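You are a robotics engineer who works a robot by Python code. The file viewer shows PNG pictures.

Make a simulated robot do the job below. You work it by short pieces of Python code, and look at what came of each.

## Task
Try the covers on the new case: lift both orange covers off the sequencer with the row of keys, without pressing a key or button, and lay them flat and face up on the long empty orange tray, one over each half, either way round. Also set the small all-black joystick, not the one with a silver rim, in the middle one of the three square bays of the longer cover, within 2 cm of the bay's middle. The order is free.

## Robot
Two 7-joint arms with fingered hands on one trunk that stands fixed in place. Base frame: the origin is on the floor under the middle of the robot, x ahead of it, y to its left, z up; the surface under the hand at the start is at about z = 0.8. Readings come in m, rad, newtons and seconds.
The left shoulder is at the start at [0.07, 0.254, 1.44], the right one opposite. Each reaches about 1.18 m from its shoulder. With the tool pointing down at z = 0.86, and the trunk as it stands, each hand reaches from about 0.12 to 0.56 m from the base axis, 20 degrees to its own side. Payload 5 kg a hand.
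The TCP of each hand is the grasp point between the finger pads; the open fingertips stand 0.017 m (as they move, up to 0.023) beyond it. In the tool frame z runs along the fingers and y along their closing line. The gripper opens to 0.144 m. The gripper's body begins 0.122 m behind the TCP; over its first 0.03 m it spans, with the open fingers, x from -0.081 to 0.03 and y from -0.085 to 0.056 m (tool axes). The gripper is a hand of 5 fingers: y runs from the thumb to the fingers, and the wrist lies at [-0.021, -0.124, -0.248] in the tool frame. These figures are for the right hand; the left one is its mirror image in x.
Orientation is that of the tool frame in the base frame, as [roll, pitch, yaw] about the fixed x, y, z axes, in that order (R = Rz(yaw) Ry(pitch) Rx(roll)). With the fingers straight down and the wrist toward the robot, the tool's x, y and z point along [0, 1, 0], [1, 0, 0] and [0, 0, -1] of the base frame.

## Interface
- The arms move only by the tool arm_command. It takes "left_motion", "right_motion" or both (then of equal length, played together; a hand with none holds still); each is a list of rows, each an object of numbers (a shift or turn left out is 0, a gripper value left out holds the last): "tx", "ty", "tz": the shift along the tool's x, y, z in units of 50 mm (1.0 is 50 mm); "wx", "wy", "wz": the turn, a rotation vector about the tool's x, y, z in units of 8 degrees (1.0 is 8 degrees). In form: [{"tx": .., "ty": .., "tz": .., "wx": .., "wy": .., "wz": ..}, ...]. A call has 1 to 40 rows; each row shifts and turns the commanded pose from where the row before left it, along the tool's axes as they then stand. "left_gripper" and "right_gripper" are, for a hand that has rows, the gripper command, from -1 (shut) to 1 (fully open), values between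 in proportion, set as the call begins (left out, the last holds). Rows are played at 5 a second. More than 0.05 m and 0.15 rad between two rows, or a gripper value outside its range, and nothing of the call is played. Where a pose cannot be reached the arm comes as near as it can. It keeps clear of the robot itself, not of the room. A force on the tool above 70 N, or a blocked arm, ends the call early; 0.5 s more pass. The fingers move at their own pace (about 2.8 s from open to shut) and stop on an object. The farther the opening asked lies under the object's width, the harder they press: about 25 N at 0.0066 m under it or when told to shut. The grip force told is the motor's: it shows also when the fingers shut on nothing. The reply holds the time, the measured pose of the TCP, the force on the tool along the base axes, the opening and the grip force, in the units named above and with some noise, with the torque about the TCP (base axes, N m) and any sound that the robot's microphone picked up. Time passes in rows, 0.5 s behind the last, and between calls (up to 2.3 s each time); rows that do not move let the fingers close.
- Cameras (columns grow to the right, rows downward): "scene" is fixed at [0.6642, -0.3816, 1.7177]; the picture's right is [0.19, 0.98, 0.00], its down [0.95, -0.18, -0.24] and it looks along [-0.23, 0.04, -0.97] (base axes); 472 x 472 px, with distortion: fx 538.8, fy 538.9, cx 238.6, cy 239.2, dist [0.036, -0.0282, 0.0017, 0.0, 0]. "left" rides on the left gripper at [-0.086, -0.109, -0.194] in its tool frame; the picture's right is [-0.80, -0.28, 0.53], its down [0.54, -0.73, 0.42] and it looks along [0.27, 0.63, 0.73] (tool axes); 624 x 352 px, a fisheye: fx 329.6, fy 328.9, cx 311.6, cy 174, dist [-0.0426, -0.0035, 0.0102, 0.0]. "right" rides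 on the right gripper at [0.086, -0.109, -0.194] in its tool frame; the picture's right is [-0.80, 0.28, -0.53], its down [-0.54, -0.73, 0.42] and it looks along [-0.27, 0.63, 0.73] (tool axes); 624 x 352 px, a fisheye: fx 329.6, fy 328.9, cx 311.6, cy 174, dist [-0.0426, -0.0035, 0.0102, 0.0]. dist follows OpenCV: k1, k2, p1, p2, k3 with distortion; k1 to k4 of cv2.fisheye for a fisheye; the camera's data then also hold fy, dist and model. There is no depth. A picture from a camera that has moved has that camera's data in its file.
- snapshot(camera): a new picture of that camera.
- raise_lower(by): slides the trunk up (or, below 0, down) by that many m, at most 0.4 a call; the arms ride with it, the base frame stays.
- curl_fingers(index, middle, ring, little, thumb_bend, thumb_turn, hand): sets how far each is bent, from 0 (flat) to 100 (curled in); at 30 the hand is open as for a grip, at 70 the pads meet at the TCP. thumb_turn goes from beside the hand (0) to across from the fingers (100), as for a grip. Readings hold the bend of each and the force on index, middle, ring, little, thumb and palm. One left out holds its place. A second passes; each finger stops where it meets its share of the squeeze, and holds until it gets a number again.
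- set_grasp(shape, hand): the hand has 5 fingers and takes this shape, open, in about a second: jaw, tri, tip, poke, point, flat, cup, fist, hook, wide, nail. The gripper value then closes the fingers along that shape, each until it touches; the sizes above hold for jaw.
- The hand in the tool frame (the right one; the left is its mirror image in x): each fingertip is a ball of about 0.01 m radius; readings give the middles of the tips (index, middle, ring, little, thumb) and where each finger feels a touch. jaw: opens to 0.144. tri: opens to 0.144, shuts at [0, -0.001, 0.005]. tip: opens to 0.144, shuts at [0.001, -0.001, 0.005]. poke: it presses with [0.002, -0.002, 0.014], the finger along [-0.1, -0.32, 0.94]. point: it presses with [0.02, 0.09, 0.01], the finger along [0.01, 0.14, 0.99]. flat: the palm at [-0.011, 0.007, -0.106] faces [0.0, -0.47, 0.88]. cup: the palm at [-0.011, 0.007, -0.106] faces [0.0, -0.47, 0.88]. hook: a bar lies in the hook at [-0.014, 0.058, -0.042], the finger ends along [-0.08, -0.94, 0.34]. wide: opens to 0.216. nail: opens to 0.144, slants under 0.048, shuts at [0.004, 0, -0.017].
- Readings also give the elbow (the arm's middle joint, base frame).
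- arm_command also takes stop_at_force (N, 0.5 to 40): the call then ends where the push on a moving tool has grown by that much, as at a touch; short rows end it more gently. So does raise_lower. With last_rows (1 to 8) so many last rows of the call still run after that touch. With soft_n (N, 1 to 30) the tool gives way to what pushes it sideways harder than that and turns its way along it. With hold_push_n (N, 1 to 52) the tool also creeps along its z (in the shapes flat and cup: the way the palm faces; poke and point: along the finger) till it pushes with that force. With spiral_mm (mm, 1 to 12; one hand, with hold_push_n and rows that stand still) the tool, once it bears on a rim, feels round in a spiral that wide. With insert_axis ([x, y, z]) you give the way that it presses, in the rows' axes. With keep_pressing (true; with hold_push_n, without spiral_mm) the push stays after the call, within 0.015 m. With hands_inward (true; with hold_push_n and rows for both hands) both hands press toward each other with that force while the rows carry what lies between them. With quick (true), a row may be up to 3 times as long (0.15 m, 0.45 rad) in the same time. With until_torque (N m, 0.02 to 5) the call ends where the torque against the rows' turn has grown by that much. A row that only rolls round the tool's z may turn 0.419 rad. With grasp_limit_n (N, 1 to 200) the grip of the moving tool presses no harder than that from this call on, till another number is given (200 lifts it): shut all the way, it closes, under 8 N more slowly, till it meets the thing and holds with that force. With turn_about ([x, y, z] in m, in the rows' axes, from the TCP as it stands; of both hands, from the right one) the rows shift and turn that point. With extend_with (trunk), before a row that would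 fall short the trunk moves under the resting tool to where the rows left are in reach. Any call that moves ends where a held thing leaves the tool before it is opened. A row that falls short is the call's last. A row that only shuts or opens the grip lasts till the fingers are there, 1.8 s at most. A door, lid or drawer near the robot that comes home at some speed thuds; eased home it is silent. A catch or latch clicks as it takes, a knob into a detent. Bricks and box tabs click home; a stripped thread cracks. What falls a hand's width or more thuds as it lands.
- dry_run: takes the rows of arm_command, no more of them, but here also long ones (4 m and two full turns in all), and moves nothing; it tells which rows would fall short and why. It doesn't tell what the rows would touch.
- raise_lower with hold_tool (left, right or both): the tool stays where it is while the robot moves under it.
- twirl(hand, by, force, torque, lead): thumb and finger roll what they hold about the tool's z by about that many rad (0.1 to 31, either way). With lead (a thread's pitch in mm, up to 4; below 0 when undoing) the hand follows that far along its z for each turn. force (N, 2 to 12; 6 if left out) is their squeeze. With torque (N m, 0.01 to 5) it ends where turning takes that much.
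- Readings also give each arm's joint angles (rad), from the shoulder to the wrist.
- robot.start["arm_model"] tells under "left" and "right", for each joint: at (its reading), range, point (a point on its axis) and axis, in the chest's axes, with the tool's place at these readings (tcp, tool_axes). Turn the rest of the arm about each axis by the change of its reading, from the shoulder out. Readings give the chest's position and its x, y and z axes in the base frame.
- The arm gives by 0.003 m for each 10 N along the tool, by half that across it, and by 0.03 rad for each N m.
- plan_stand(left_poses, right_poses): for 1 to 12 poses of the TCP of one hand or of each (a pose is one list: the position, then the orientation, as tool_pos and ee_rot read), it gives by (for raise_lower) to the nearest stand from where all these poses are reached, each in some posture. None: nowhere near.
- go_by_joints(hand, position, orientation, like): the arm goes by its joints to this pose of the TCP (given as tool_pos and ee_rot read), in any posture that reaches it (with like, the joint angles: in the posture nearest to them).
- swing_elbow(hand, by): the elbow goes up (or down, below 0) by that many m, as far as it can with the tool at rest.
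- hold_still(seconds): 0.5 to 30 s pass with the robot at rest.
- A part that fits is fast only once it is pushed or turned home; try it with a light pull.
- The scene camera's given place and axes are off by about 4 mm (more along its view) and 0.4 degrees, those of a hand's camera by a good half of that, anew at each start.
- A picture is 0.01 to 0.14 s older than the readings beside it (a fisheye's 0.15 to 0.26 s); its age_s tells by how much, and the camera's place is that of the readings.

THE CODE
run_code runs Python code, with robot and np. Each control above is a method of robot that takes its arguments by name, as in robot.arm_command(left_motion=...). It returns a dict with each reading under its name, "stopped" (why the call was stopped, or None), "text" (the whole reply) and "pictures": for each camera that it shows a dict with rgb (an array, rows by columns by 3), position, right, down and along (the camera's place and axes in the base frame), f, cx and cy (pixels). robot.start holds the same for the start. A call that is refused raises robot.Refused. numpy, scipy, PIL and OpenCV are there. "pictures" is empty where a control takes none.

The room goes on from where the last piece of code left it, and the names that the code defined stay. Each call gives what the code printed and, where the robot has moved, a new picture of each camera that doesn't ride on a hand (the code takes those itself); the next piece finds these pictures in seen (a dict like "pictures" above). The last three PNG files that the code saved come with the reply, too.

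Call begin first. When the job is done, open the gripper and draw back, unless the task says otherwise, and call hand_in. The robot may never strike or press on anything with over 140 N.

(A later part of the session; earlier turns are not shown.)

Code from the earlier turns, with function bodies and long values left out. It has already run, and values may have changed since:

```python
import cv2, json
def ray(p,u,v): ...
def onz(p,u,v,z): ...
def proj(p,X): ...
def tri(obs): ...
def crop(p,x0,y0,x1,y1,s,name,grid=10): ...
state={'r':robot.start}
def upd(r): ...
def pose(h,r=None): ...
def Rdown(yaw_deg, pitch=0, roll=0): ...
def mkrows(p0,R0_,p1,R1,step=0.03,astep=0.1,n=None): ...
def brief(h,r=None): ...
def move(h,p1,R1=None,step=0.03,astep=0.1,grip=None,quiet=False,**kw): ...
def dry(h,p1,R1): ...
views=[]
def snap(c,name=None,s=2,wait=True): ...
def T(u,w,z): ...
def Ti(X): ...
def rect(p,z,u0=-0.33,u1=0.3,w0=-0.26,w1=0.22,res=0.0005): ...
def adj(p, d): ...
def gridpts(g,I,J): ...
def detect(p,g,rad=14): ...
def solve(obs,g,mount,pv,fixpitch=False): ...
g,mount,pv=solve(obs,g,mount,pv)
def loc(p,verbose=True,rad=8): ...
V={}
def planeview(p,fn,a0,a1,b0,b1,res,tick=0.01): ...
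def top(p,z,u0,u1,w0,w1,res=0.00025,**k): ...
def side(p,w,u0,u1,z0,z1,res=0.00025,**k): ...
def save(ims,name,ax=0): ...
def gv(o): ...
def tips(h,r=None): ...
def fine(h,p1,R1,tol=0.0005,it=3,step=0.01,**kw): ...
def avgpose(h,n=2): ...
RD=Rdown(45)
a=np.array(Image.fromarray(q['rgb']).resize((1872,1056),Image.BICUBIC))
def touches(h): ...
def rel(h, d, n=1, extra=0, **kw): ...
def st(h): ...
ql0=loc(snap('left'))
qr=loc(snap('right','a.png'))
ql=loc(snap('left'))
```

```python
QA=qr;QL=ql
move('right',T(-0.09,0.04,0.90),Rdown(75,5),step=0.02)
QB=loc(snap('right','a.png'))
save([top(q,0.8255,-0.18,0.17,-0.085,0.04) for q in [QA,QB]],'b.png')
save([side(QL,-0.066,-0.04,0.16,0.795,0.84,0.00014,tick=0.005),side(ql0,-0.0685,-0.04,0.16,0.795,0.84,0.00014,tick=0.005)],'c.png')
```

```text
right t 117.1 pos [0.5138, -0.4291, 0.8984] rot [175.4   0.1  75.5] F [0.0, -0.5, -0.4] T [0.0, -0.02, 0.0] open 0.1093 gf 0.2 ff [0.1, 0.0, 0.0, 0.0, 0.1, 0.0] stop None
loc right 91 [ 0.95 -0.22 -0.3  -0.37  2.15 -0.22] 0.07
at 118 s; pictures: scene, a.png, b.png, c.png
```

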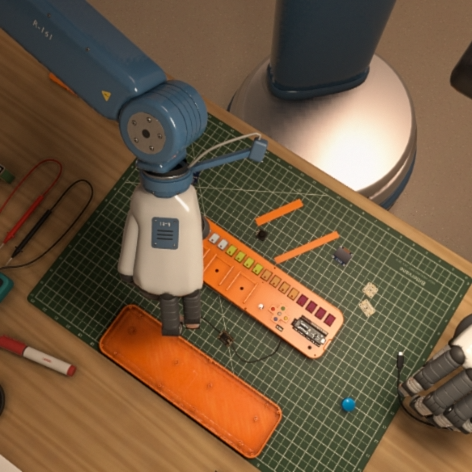

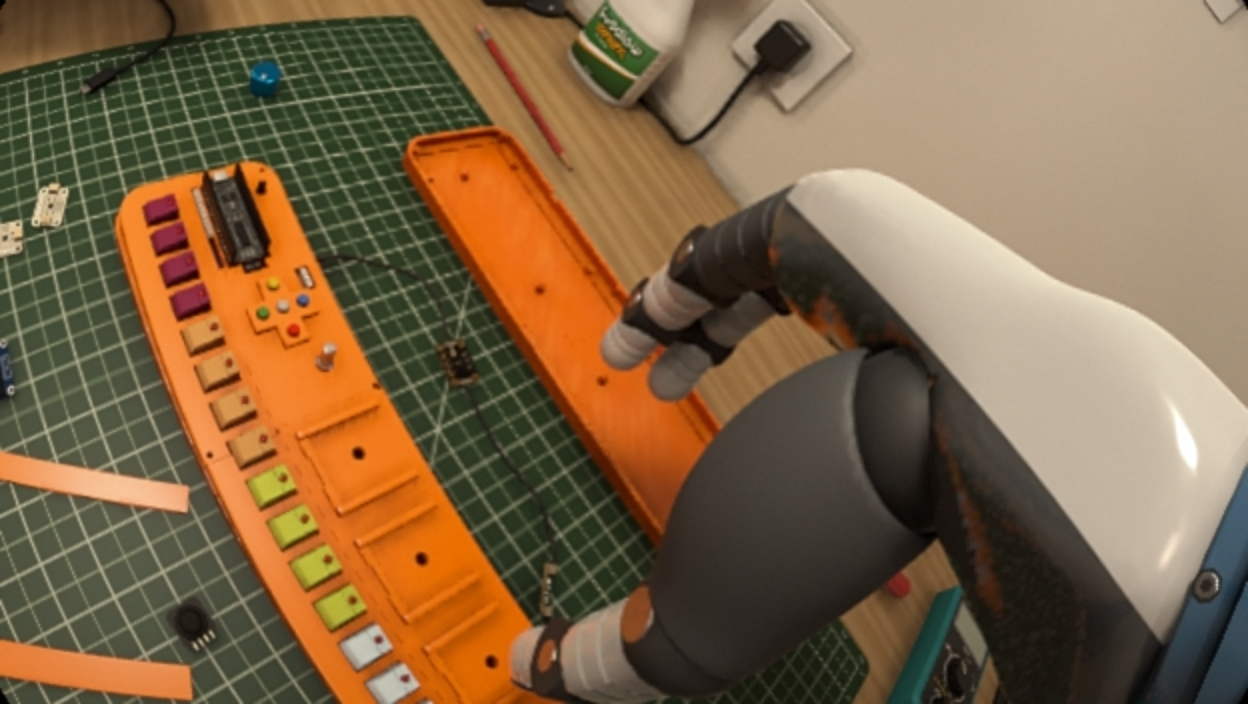

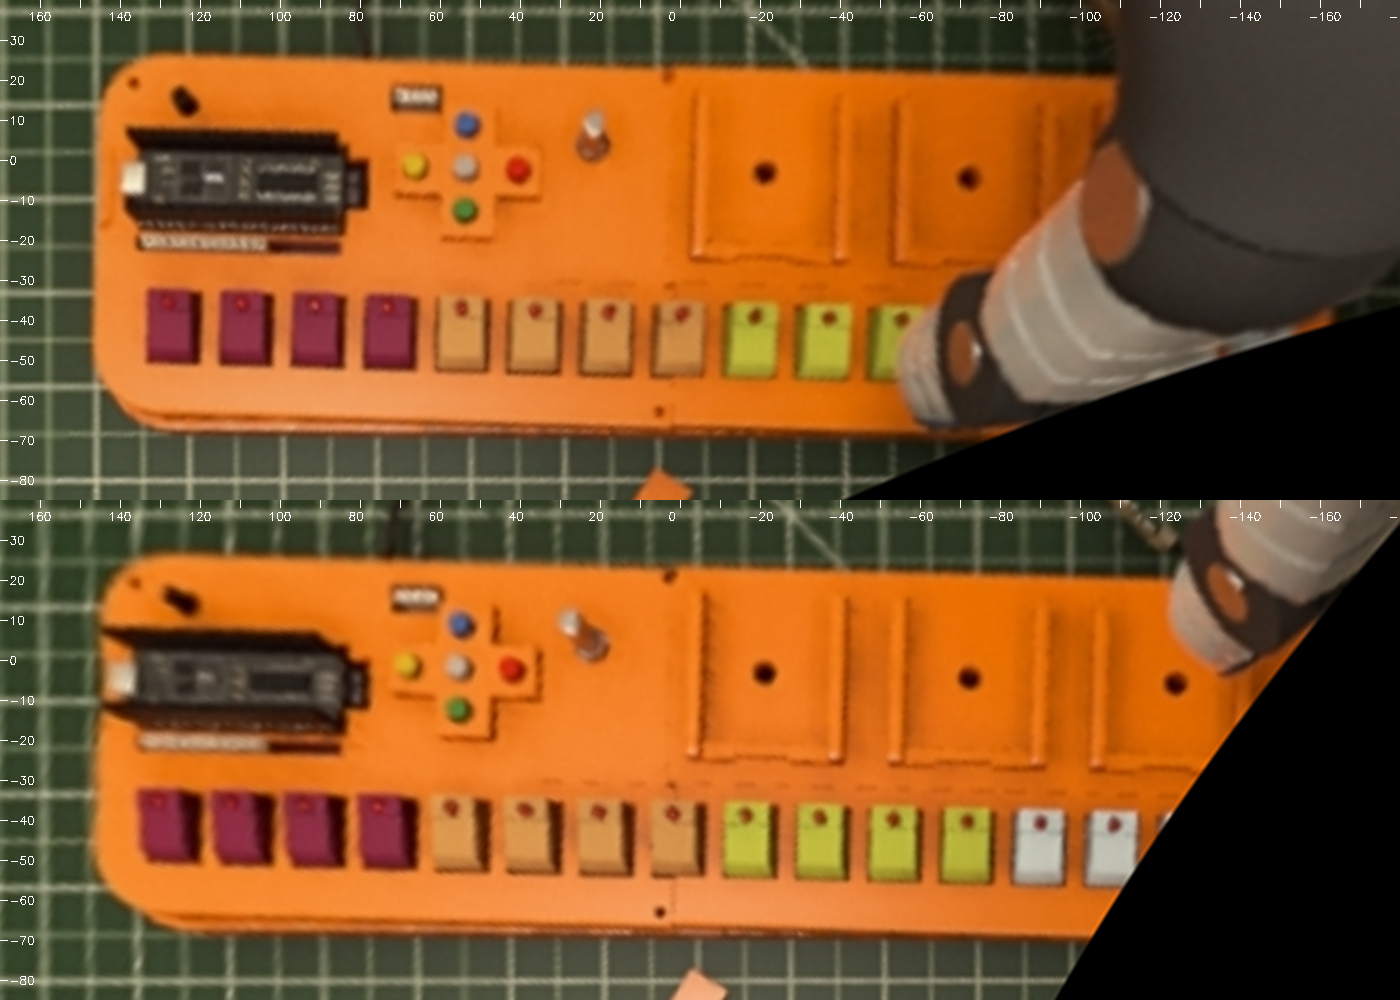

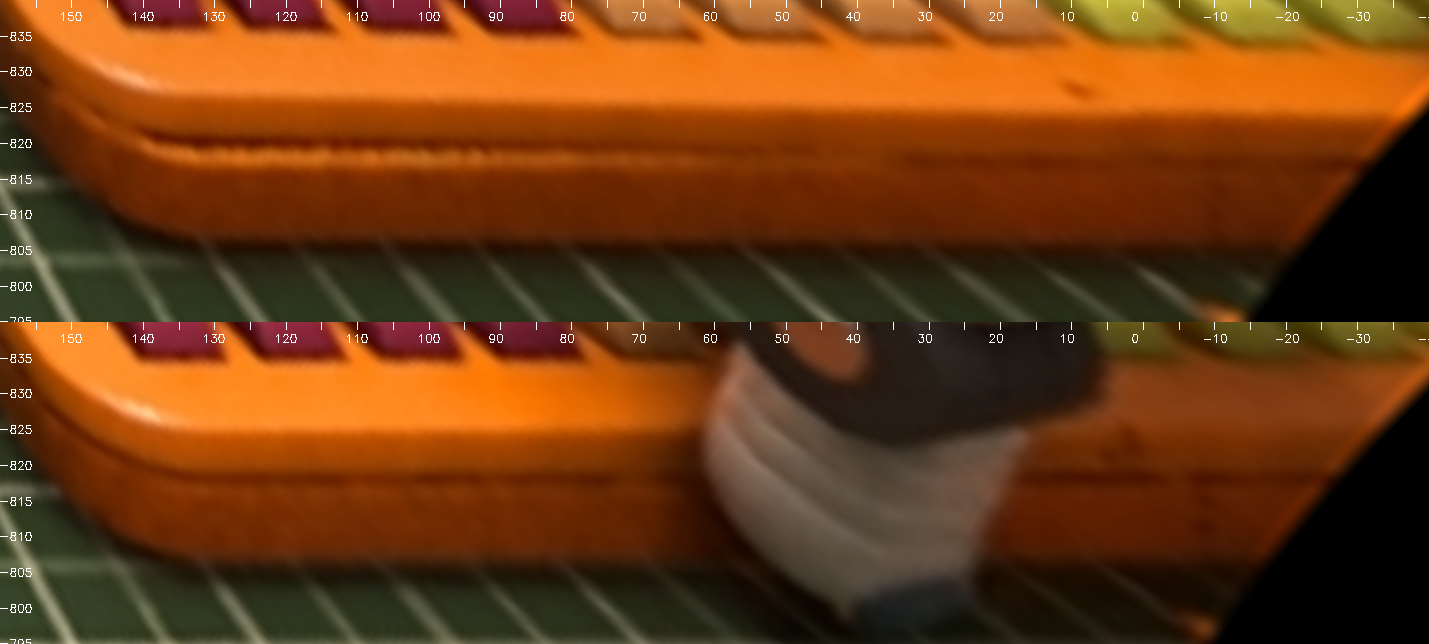

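```python
RG=Rdown(44.7)
move('right',T(0.054,-0.022,0.89),RG,step=0.015,astep=0.05)
move('right',T(0.054,-0.022,0.85),RG,step=0.008)
move('right',T(0.054,-0.022,0.835),RG,step=0.003,stop_at_force=3)
st('right')
p,R=avgpose('right');d=Ti(T(0.054,-0.022,0.8268))-Ti(p);print(d)
rel('right',d,5,2,stop_at_force=3);st('right')
upd(robot.hold_still(seconds=1));st('right');print(Ti(tips('right')))
r=upd(robot.arm_command(right_motion=[{}]*10,right_gripper=-1,grasp_limit_n=5));st('right')
upd(robot.hold_still(seconds=1.5));st('right');touches('right');print(Ti(tips('right')))
qr0=loc(snap('right','a.png'));ql0=loc(snap('left'))
crop(ql0,440,60,624,260,6,'b.png')
save([top(q,0.8255,-0.02,0.17,-0.085,0.04,res=0.0002) for q in [qr0]],'c.png')
```

```text
right t 120.3 pos [0.5698, -0.2855, 0.8925] rot [179.7  -0.2  44.5] F [-0.3, -0.6, -0.2] T [-0.01, 0.0, -0.02] open 0.1093 gf 0.1 ff [0.1, 0.0, 0.0, 0.0, 0.0, 0.1] stop None
right t 122.0 pos [0.569, -0.2853, 0.849] rot [-179.9   -0.1   44.5] F [-0.1, -1.0, -0.1] T [-0.02, 0.0, 0.0] open 0.1093 gf 0.0 ff [0.0, 0.0, 0.0, 0.2, 0.0, 0.1] stop None
right t 123.3 pos [0.5717, -0.284, 0.8343] rot [180.    0.5  45. ] F [-0.5, 0.0, -0.2] T [-0.02, -0.04, -0.02] open 0.1093 gf 0.0 ff [0.0, 0.1, 0.1, 0.0, 0.0, 0.0] stop None
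right t 123.3 uwz [ 0.0549 -0.0214  0.8343] rot [-1. -8.  0.] Fuwz [-0.35 -0.35 -0.2 ] T [-0.02, -0.04, -0.02] open 0.1093 gf 0.0 ff [0.0, 0.1, 0.1, 0.0, 0.0, 0.0] 
[-0.0009 -0.0006 -0.0077]
right t 125.9 uwz [ 0.0549 -0.0231  0.8277] rot [-4. -3. -2.] Fuwz [ 0.03 -0.04  0.3 ] T [0.03, -0.04, 0.01] open 0.1093 gf 0.2 ff [0.0, 0.1, 0.1, 0.0, 0.0, 0.0] 
right t 126.9 uwz [ 0.0548 -0.0231  0.8278] rot [-4. -3. -2.] Fuwz [-0.04 -0.01  0.12] T [-0.02, -0.02, -0.03] open 0.1093 gf 0.1 ff [0.0, 0.0, 0.0, 0.0, 0.1, 0.0] 
[[ 0.067   0.041   0.8224]
 [ 0.0426  0.0406  0.8225]
 [ 0.0198 -0.0334  0.9081]
 [ 0.004  -0.0345  0.9154]
 [ 0.0543 -0.0877  0.8224]]
right t 129.9 uwz [ 0.0548 -0.0228  0.8277] rot [-6. -5.  1.] Fuwz [-0.03  0.48  0.05] T [-0.03, 0.01, 0.0] open 0.0875 gf 5.2 ff [2.8, 2.1, 0.0, 0.0, 3.8, 0.1] 
right t 131.4 uwz [ 0.0548 -0.0228  0.8277] rot [-6. -5.  1.] Fuwz [-0.    0.99 -0.21] T [-0.02, 0.03, 0.0] open 0.0875 gf 5.2 ff [2.8, 2.1, 0.0, 0.1, 3.8, 0.0] 
touch [[0.0127, 0.045, 0.0058], [-0.0127, 0.0451, 0.0045], None, None, [0.0, -0.045, 0.005]]
0 [0.0674 0.0222 0.8221]
1 [0.042  0.0223 0.8235]
4 [ 0.0548 -0.0678  0.8224]
[[ 0.0681  0.0304  0.8219]
 [ 0.043   0.0307  0.8219]
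 [ 0.0194 -0.031   0.9189]
 [ 0.0035 -0.0316  0.9261]
 [ 0.0551 -0.0777  0.8239]]
loc right 68 [-1.09  1.4   0.12 -0.41  1.63 -1.23] 0.068
loc left 51 [ 0.69 -0.46 -0.71  0.65  0.03 -0.44] 0.054
at 132 s; pictures: scene, a.png, b.png, c.png
```

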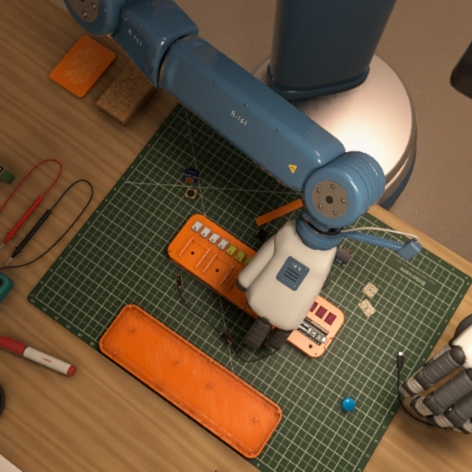

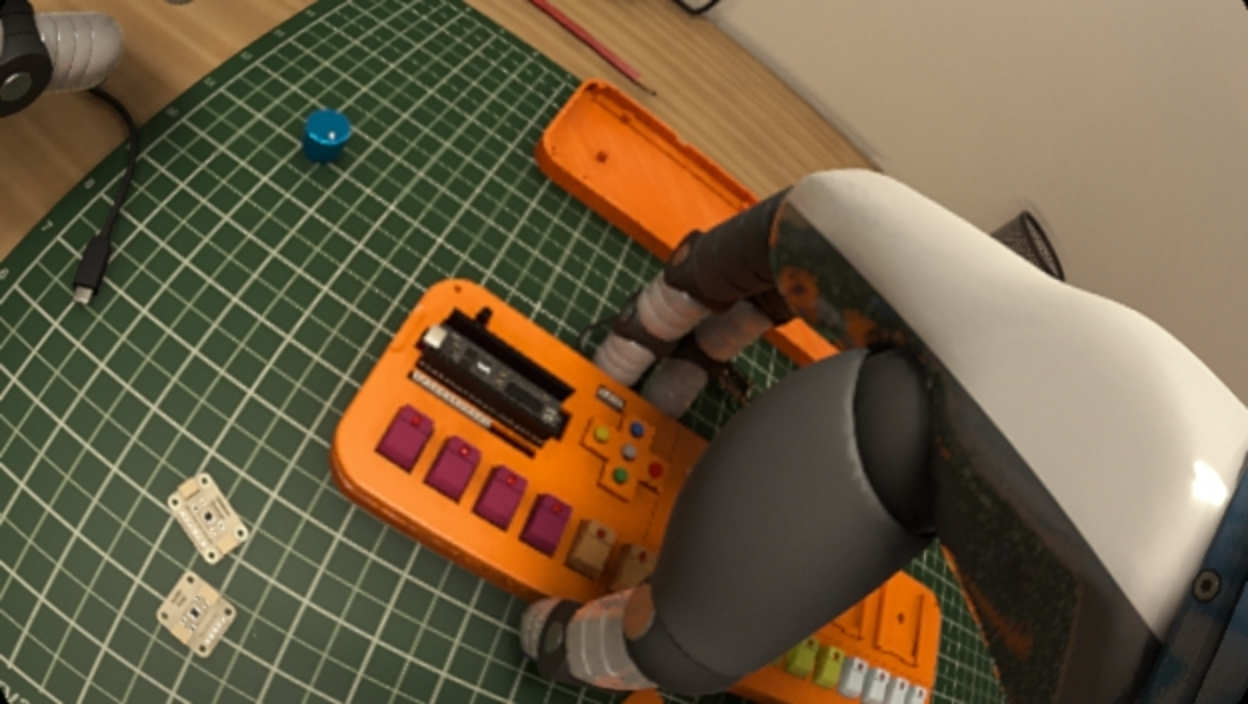

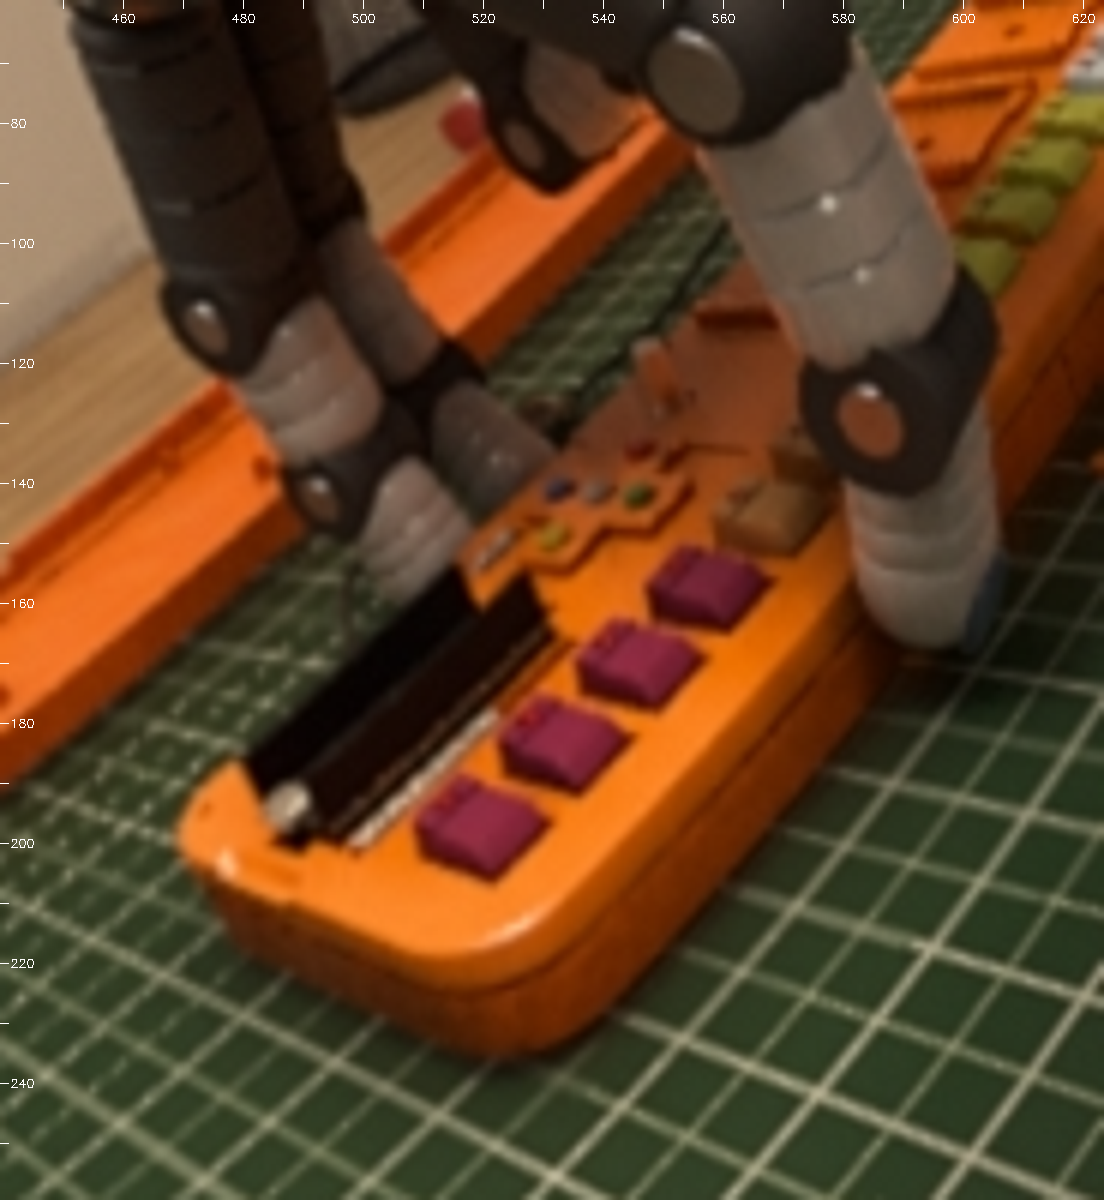

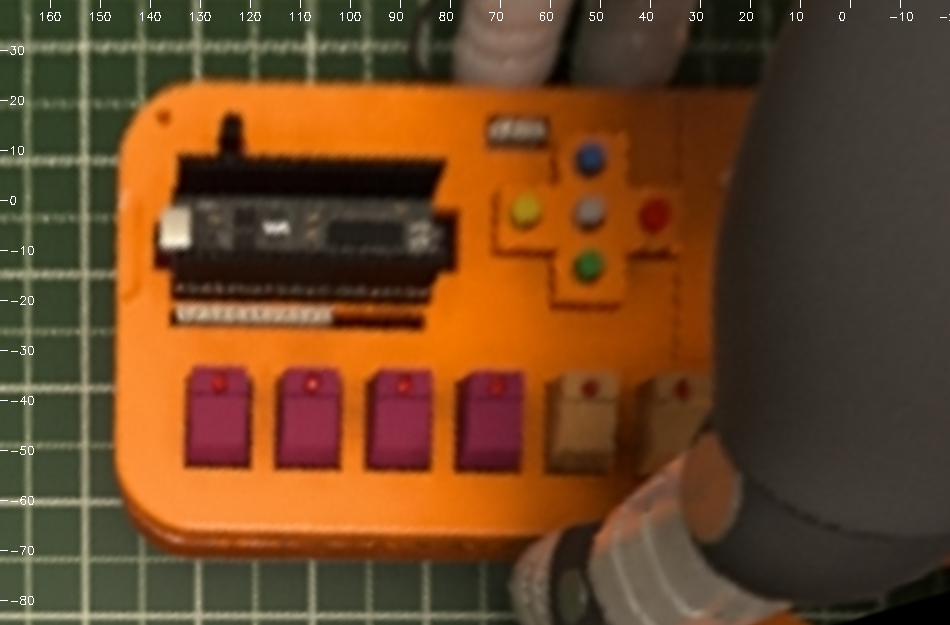

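```python
upd(robot.arm_command(right_motion=[{}]*4,right_gripper=gv(0.099)));st('right')
rel('right',(0,0.0008,-0.0004),2,2);st('right')
r=upd(robot.arm_command(right_motion=[{}]*8,right_gripper=-1,grasp_limit_n=6));st('right')
r=upd(robot.arm_command(right_motion=[{}]*5,right_gripper=-1,grasp_limit_n=11));st('right')
upd(robot.hold_still(seconds=2));st('right');touches('right');print(Ti(tips('right')))
def track(a,b,x,y,h=5,s=8):
    A=cv2.cvtColor(a['rgb'],cv2.COLOR_RGB2GRAY).astype(np.float32);B=cv2.cvtColor(b['rgb'],cv2.COLOR_RGB2GRAY).astype(np.float32)
    x=int(round(x));y=int(round(y))
    m=cv2.matchTemplate(B[y-h-s:y+h+s+1,x-h-s:x+h+s+1],A[y-h:y+h+1,x-h:x+h+1],cv2.TM_CCOEFF_NORMED)
    j,i=np.unravel_index(m.argmax(),m.shape)
    dx=dy=0
    if 0<i<2*s and 0<j<2*s:
        dx=0.5*(m[j,i-1]-m[j,i+1])/(m[j,i-1]-2*m[j,i]+m[j,i+1]);dy=0.5*(m[j-1,i]-m[j+1,i])/(m[j-1,i]-2*m[j,i]+m[j+1,i])
    return (round(float(i+dx-s),2),round(float(j+dy-s),2),round(float(m.max()),2))
qr0=loc(snap('right','a.png'));ql0=loc(snap('left'))
crop(ql0,440,60,624,260,6,'b.png')
```

```text
right t 134.6 uwz [ 0.0549 -0.0231  0.8278] rot [-2. -6. -1.] Fuwz [-0.1   0.25  0.04] T [0.0, 0.0, 0.04] open 0.0996 gf 0.1 ff [0.1, 0.0, 0.1, 0.0, 0.0, 0.0] 
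right t 135.4 uwz [ 0.0545 -0.0228  0.8276] rot [-2. -6. -1.] Fuwz [ 0.02 -0.06  0.37] T [-0.01, 0.0, -0.02] open 0.0996 gf 0.0 ff [0.0, 0.0, 0.0, 0.0, 0.1, 0.1] 
right t 137.6 uwz [ 0.0553 -0.0204  0.8272] rot [-2. -6. -1.] Fuwz [0.25 0.7  0.13] T [0.01, -0.02, 0.04] open 0.0874 gf 6.2 ff [2.6, 3.4, 0.1, 0.1, 4.8, 0.0] 
right t 138.7 uwz [ 0.0554 -0.0205  0.8272] rot [-2. -6. -1.] Fuwz [-0.06  1.19 -0.08] T [0.01, 0.0, 0.03] open 0.0848 gf 10.9 ff [5.3, 5.4, 0.0, 0.0, 9.7, 0.0] 
right t 140.7 uwz [ 0.0554 -0.0204  0.8272] rot [-2. -6. -1.] Fuwz [ 0.45  0.98 -0.14] T [-0.01, -0.02, 0.02] open 0.0858 gf 10.9 ff [5.2, 5.3, 0.1, 0.0, 9.7, 0.1] 
touch [[0.0115, 0.0446, 0.0056], [-0.0115, 0.044, 0.006], None, None, [0.0004, -0.0459, 0.0052]]
0 [0.0669 0.0242 0.8216]
1 [0.0439 0.0236 0.8213]
4 [ 0.0557 -0.0663  0.8219]
[[ 0.0681  0.0325  0.8216]
 [ 0.0427  0.0313  0.8219]
 [ 0.0205 -0.0263  0.9201]
 [ 0.0035 -0.0279  0.9271]
 [ 0.0551 -0.0748  0.8229]]
loc right 69 [-1.09  1.34  0.07 -0.46  1.66 -1.25] 0.07
loc left 51 [ 0.68 -0.47 -0.71  0.65  0.06 -0.41] 0.055
at 142 s; pictures: scene, a.png, b.png
```

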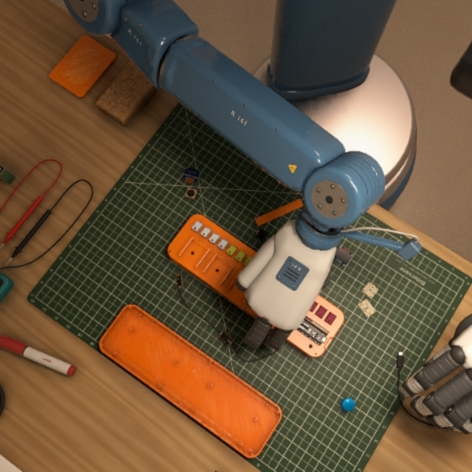

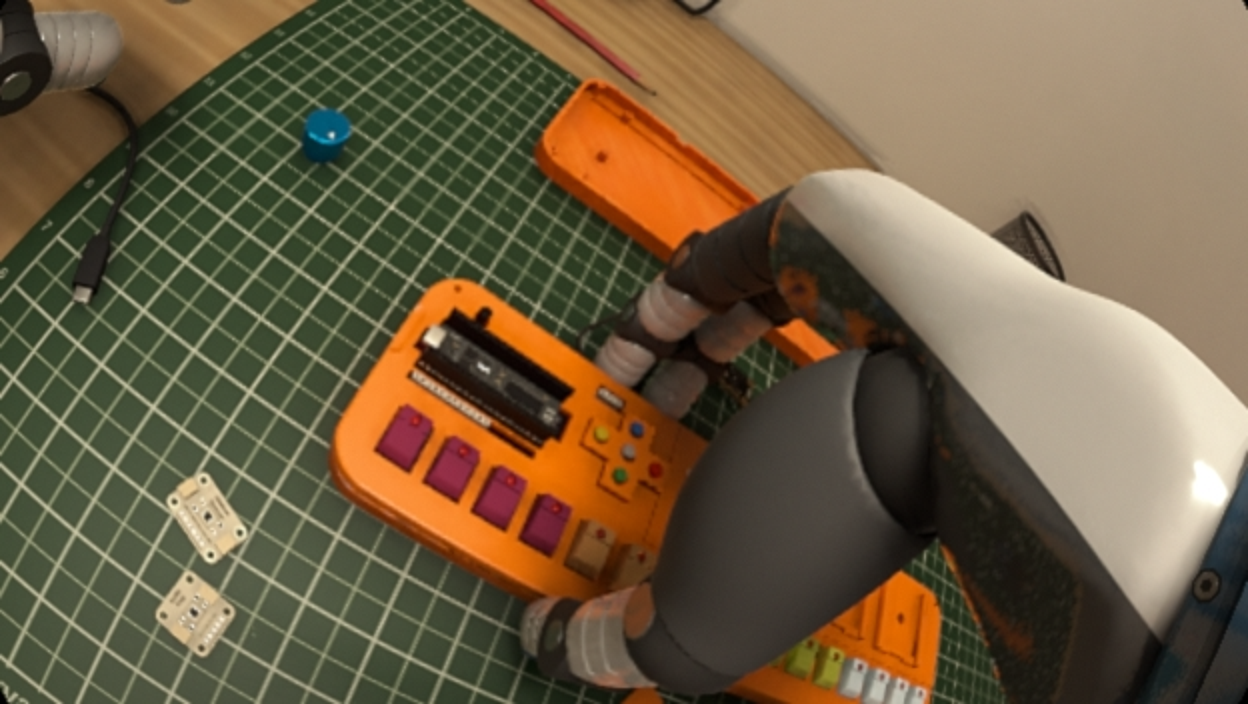

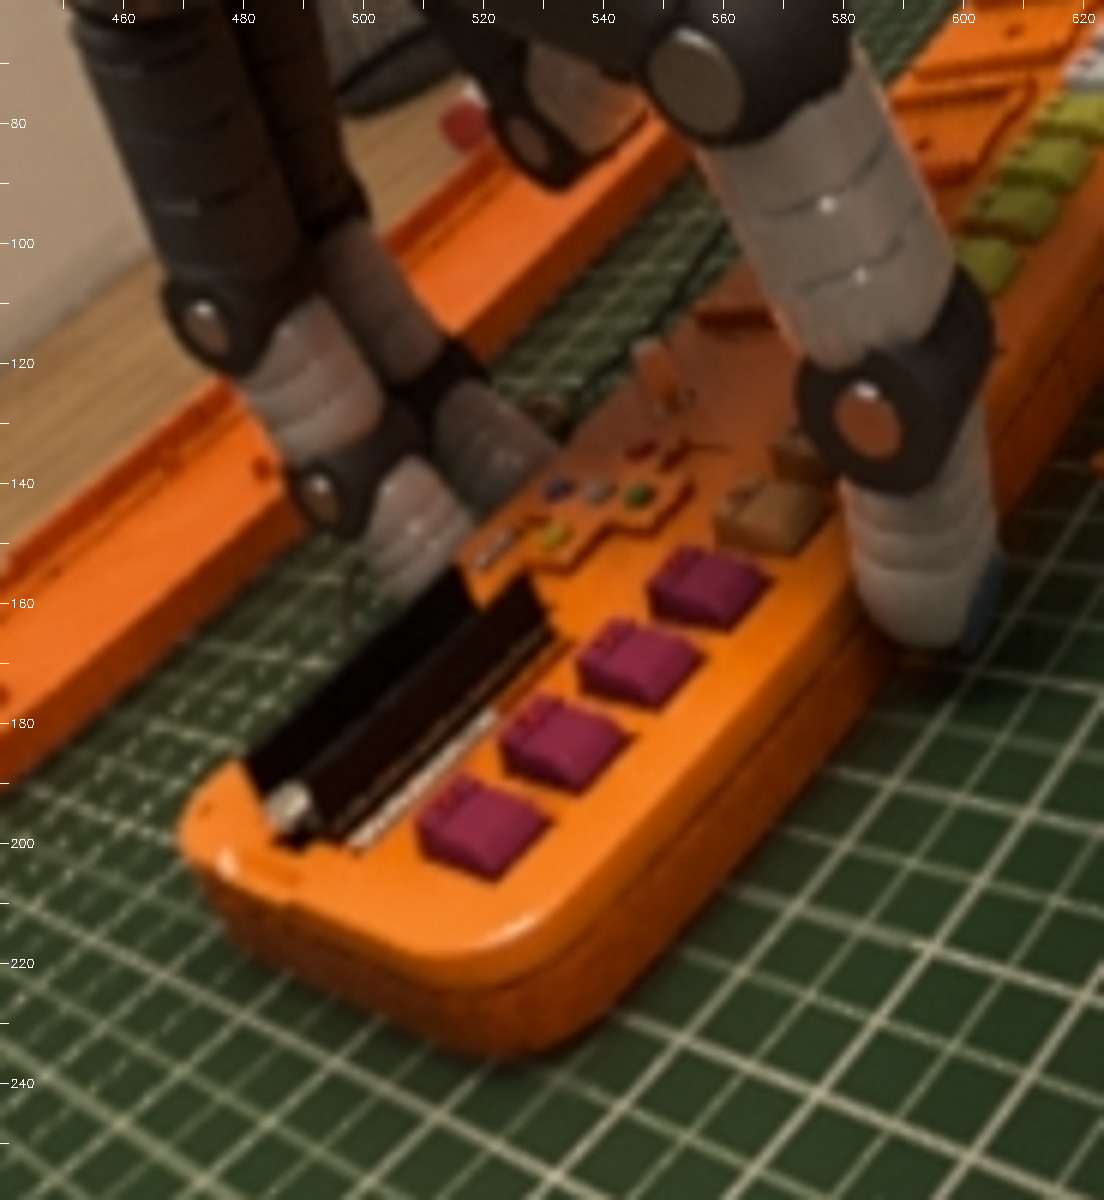

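```python
print([Ti(v['position']) for v in views[-4:]])
log=[]
def step_lift(dz,n=3,du=0,dw=0):
    r=rel('right',(du,dw,dz),n,1,stop_at_force=3)
    if r['stopped']: st('right');return False
    upd(robot.hold_still(seconds=1.0));st('right')
    a=snap('right',wait=False);b=snap('left',wait=False);log.append((a,b))
    t1=track(qr0,a,229,144,3,4);t2=track(ql0,b,620,78,3,4);t3=track(ql0,b,600,105,5,4);t4=track(ql0,b,520,228,7,4)
    print('    cam',Ti(a['position']),'hole',t1,'keys',t2,t3,'base',t4,'touch z',[x and x[2] for x in state['r'].get('right_touch') or []])
    return max(abs(t1[0]),abs(t1[1]))<0.8
for i in range(4):
    if not step_lift(0.0018):break
a,b=log[-1]
crop(a,140,110,380,352,5,'a.png');crop(b,440,60,624,260,6,'b.png')
```

```text
[array([ 0.1419, -0.1309,  1.0216]), array([ 0.2442, -0.245 ,  0.968 ]), array([ 0.1416, -0.1308,  1.0214]), array([ 0.2442, -0.245 ,  0.968 ])]
right t 143.7 uwz [ 0.0552 -0.0207  0.829 ] rot [-5. -7. -2.] Fuwz [ 0.4  -0.13 -0.24] T [0.01, -0.03, 0.0] open 0.0851 gf 11.1 ff [4.9, 5.3, 0.0, 0.0, 10.2, 0.1] 
Traceback (most recent call last):
  File "code26", line 13, in <module>
    if not step_lift(0.0018):break
           ~~~~~~~~~^^^^^^^^
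  File "code26", line 9, in step_lift
    t1=track(qr0,a,229,144,3,4);t2=track(ql0,b,620,78,3,4);t3=track(ql0,b,600,105,5,4);t4=track(ql0,b,520,228,7,4)
                                   ~~~~~^^^^^^^^^^^^^^^^^^
  File "code25", line 14, in track
    dx=0.5*(m[j,i-1]-m[j,i+1])/(m[j,i-1]-2*m[j,i]+m[j,i+1]);dy=0.5*(m[j-1,i]-m[j+1,i])/(m[j-1,i]-2*m[j,i]+m[j+1,i])
                     ~^^^^^^^
IndexError: index 5 is out of bounds for axis 1 with size 5
at 144 s; pictures: scene
```

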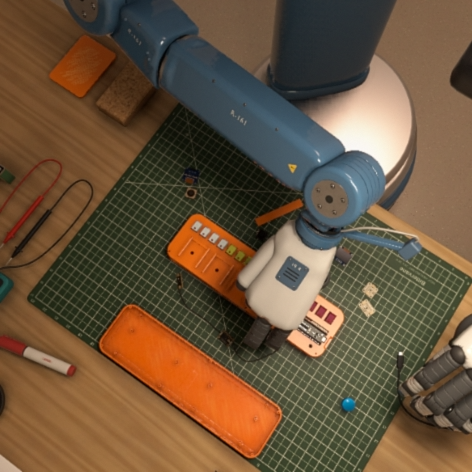

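```python
def step_lift(dz,n=3,du=0,dw=0):
    r=rel('right',(du,dw,dz),n,1,stop_at_force=3)
    if r['stopped']: st('right');return False
    upd(robot.hold_still(seconds=1.0));st('right')
    a=snap('right',wait=False);b=snap('left',wait=False);log.append((a,b))
    t1=track(qr0,a,229,144,3,4);t2=track(ql0,b,613,86,4,4);t4=track(ql0,b,520,232,5,4)
    print('    cam',Ti(a['position']),'hole',t1,'keys',t2,'base',t4,'touch z',[x and x[2] for x in state['r'].get('right_touch') or []])
    return max(abs(t1[0]),abs(t1[1]))<0.8
for i in range(3):
    if not step_lift(0.0018):break
a,b=log[-1]
crop(a,140,110,380,352,5,'a.png');crop(b,440,60,624,260,6,'b.png')
```

```text
right t 145.8 uwz [ 0.0546 -0.0215  0.8302] rot [-4. -7. -2.] Fuwz [ 0.21 -0.21 -0.49] T [-0.02, -0.01, -0.01] open 0.0844 gf 11.1 ff [4.9, 5.4, 0.0, 0.0, 10.2, 0.1] 
    cam [ 0.1416 -0.1302  1.0235] hole (-0.84, 1.12, 0.97) keys (-0.05, -0.51, 0.92) base (0.18, -0.1, 0.98) touch z [0.006, 0.004, None, None, 0.0042]
at 146 s; pictures: scene, a.png, b.png
```

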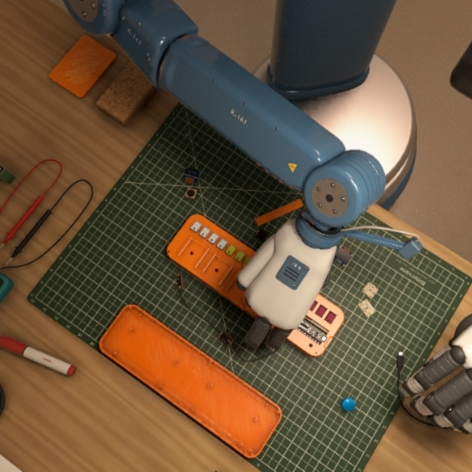

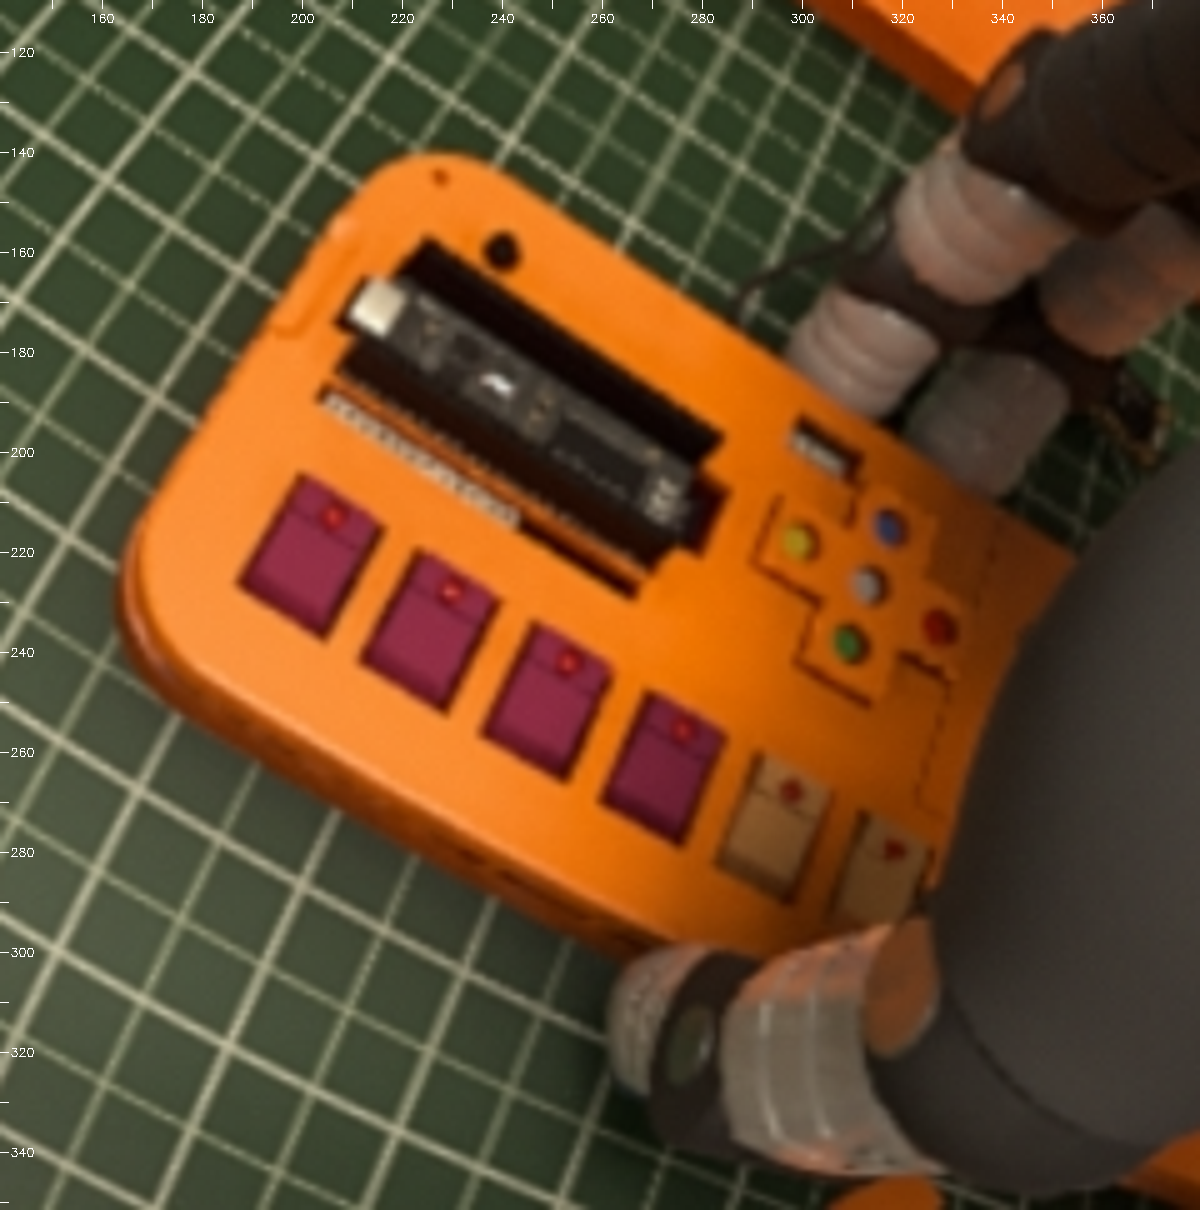

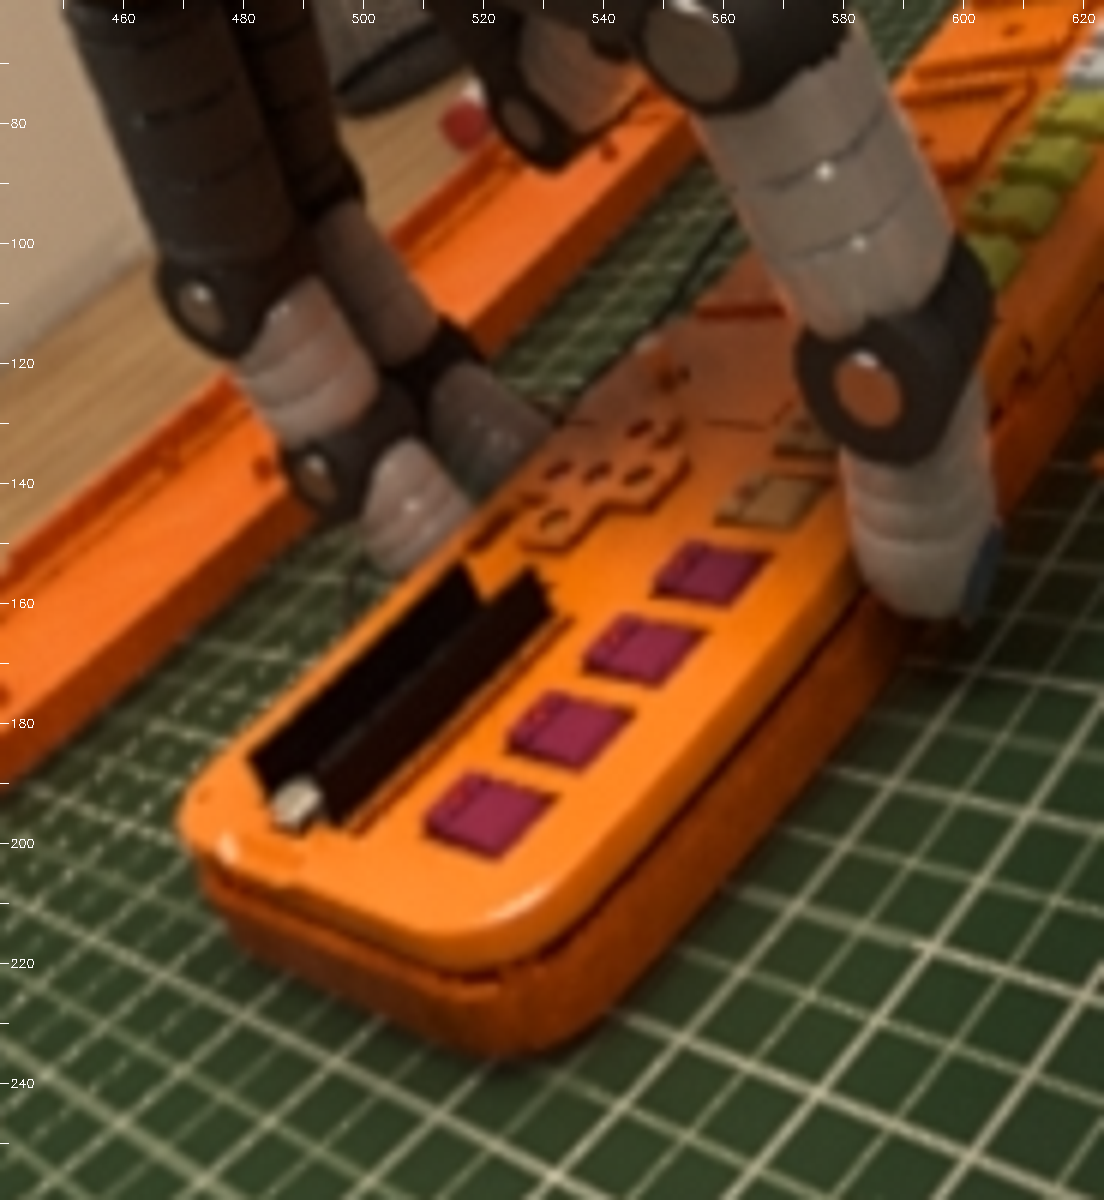

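```python
print(Ti(qr0['position']),Ti(loc(log[-1][0])['position']))
qr0=log[-1][0]
def step_lift(dz,n=3,du=0,dw=0):
    r=rel('right',(du,dw,dz),n,1,stop_at_force=3)
    if r['stopped']: st('right');return False
    upd(robot.hold_still(seconds=1.0));st('right')
    a=snap('right',wait=False);b=snap('left',wait=False);log.append((a,b))
    t1=track(qr0,a,228,145,3,4);t2=track(ql0,b,613,86,4,4);t4=track(ql0,b,520,232,5,4)
    print('    cam',Ti(loc(a,False)['position']),'hole',t1,'keys',t2,'base',t4,'touch z',[x and x[2] for x in state['r'].get('right_touch') or []])
    return max(abs(t1[0]),abs(t1[1]))<0.8 and abs(t2[1])<1.2
for i in range(3):
    if not step_lift(0.0018):break
a,b=log[-1]
crop(a,140,110,380,352,5,'a.png');crop(b,440,60,624,260,6,'b.png')
```

```text
loc right 71 [-0.26  1.68 -1.2   0.2   1.25  0.9 ] 0.068
[ 0.1414 -0.1278  1.0177] [ 0.1409 -0.1281  1.021 ]
right t 147.9 uwz [ 0.0549 -0.0219  0.833 ] rot [-4. -7. -2.] Fuwz [-0.61  1.05 -0.2 ] T [-0.01, 0.03, 0.03] open 0.0857 gf 11.0 ff [5.5, 5.3, 0.0, 0.0, 9.7, 0.1] 
    cam [ 0.1415 -0.1282  1.0231] hole (0.17, -0.55, 0.91) keys (-0.1, -0.51, 0.92) base (0.14, -0.05, 0.99) touch z [0.0056, 0.0056, None, None, 0.0041]
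right t 149.9 uwz [ 0.0541 -0.0211  0.8335] rot [-4. -7. -2.] Fuwz [ 0.04  0.08 -0.44] T [0.0, 0.02, 0.0] open 0.085 gf 10.9 ff [5.1, 5.1, 0.0, 0.1, 10.1, 0.0] 
    cam [ 0.1413 -0.128   1.0238] hole (0.07, -0.2, 0.97) keys (0.32, -0.47, 0.93) base (0.18, -0.01, 0.97) touch z [0.0065, 0.0046, None, None, 0.0039]
right t 151.9 uwz [ 0.0544 -0.0213  0.8346] rot [-3. -8. -1.] Fuwz [-0.25  0.08 -0.57] T [0.02, 0.0, -0.02] open 0.085 gf 10.8 ff [5.3, 5.2, 0.1, 0.0, 10.1, 0.0] 
    cam [ 0.1415 -0.128   1.0261] hole (0.13, -0.24, 0.96) keys (0.43, -0.5, 0.92) base (0.18, 0.02, 0.98) touch z [0.0061, 0.0048, None, None, 0.0041]
at 152 s; pictures: scene, a.png, b.png
```

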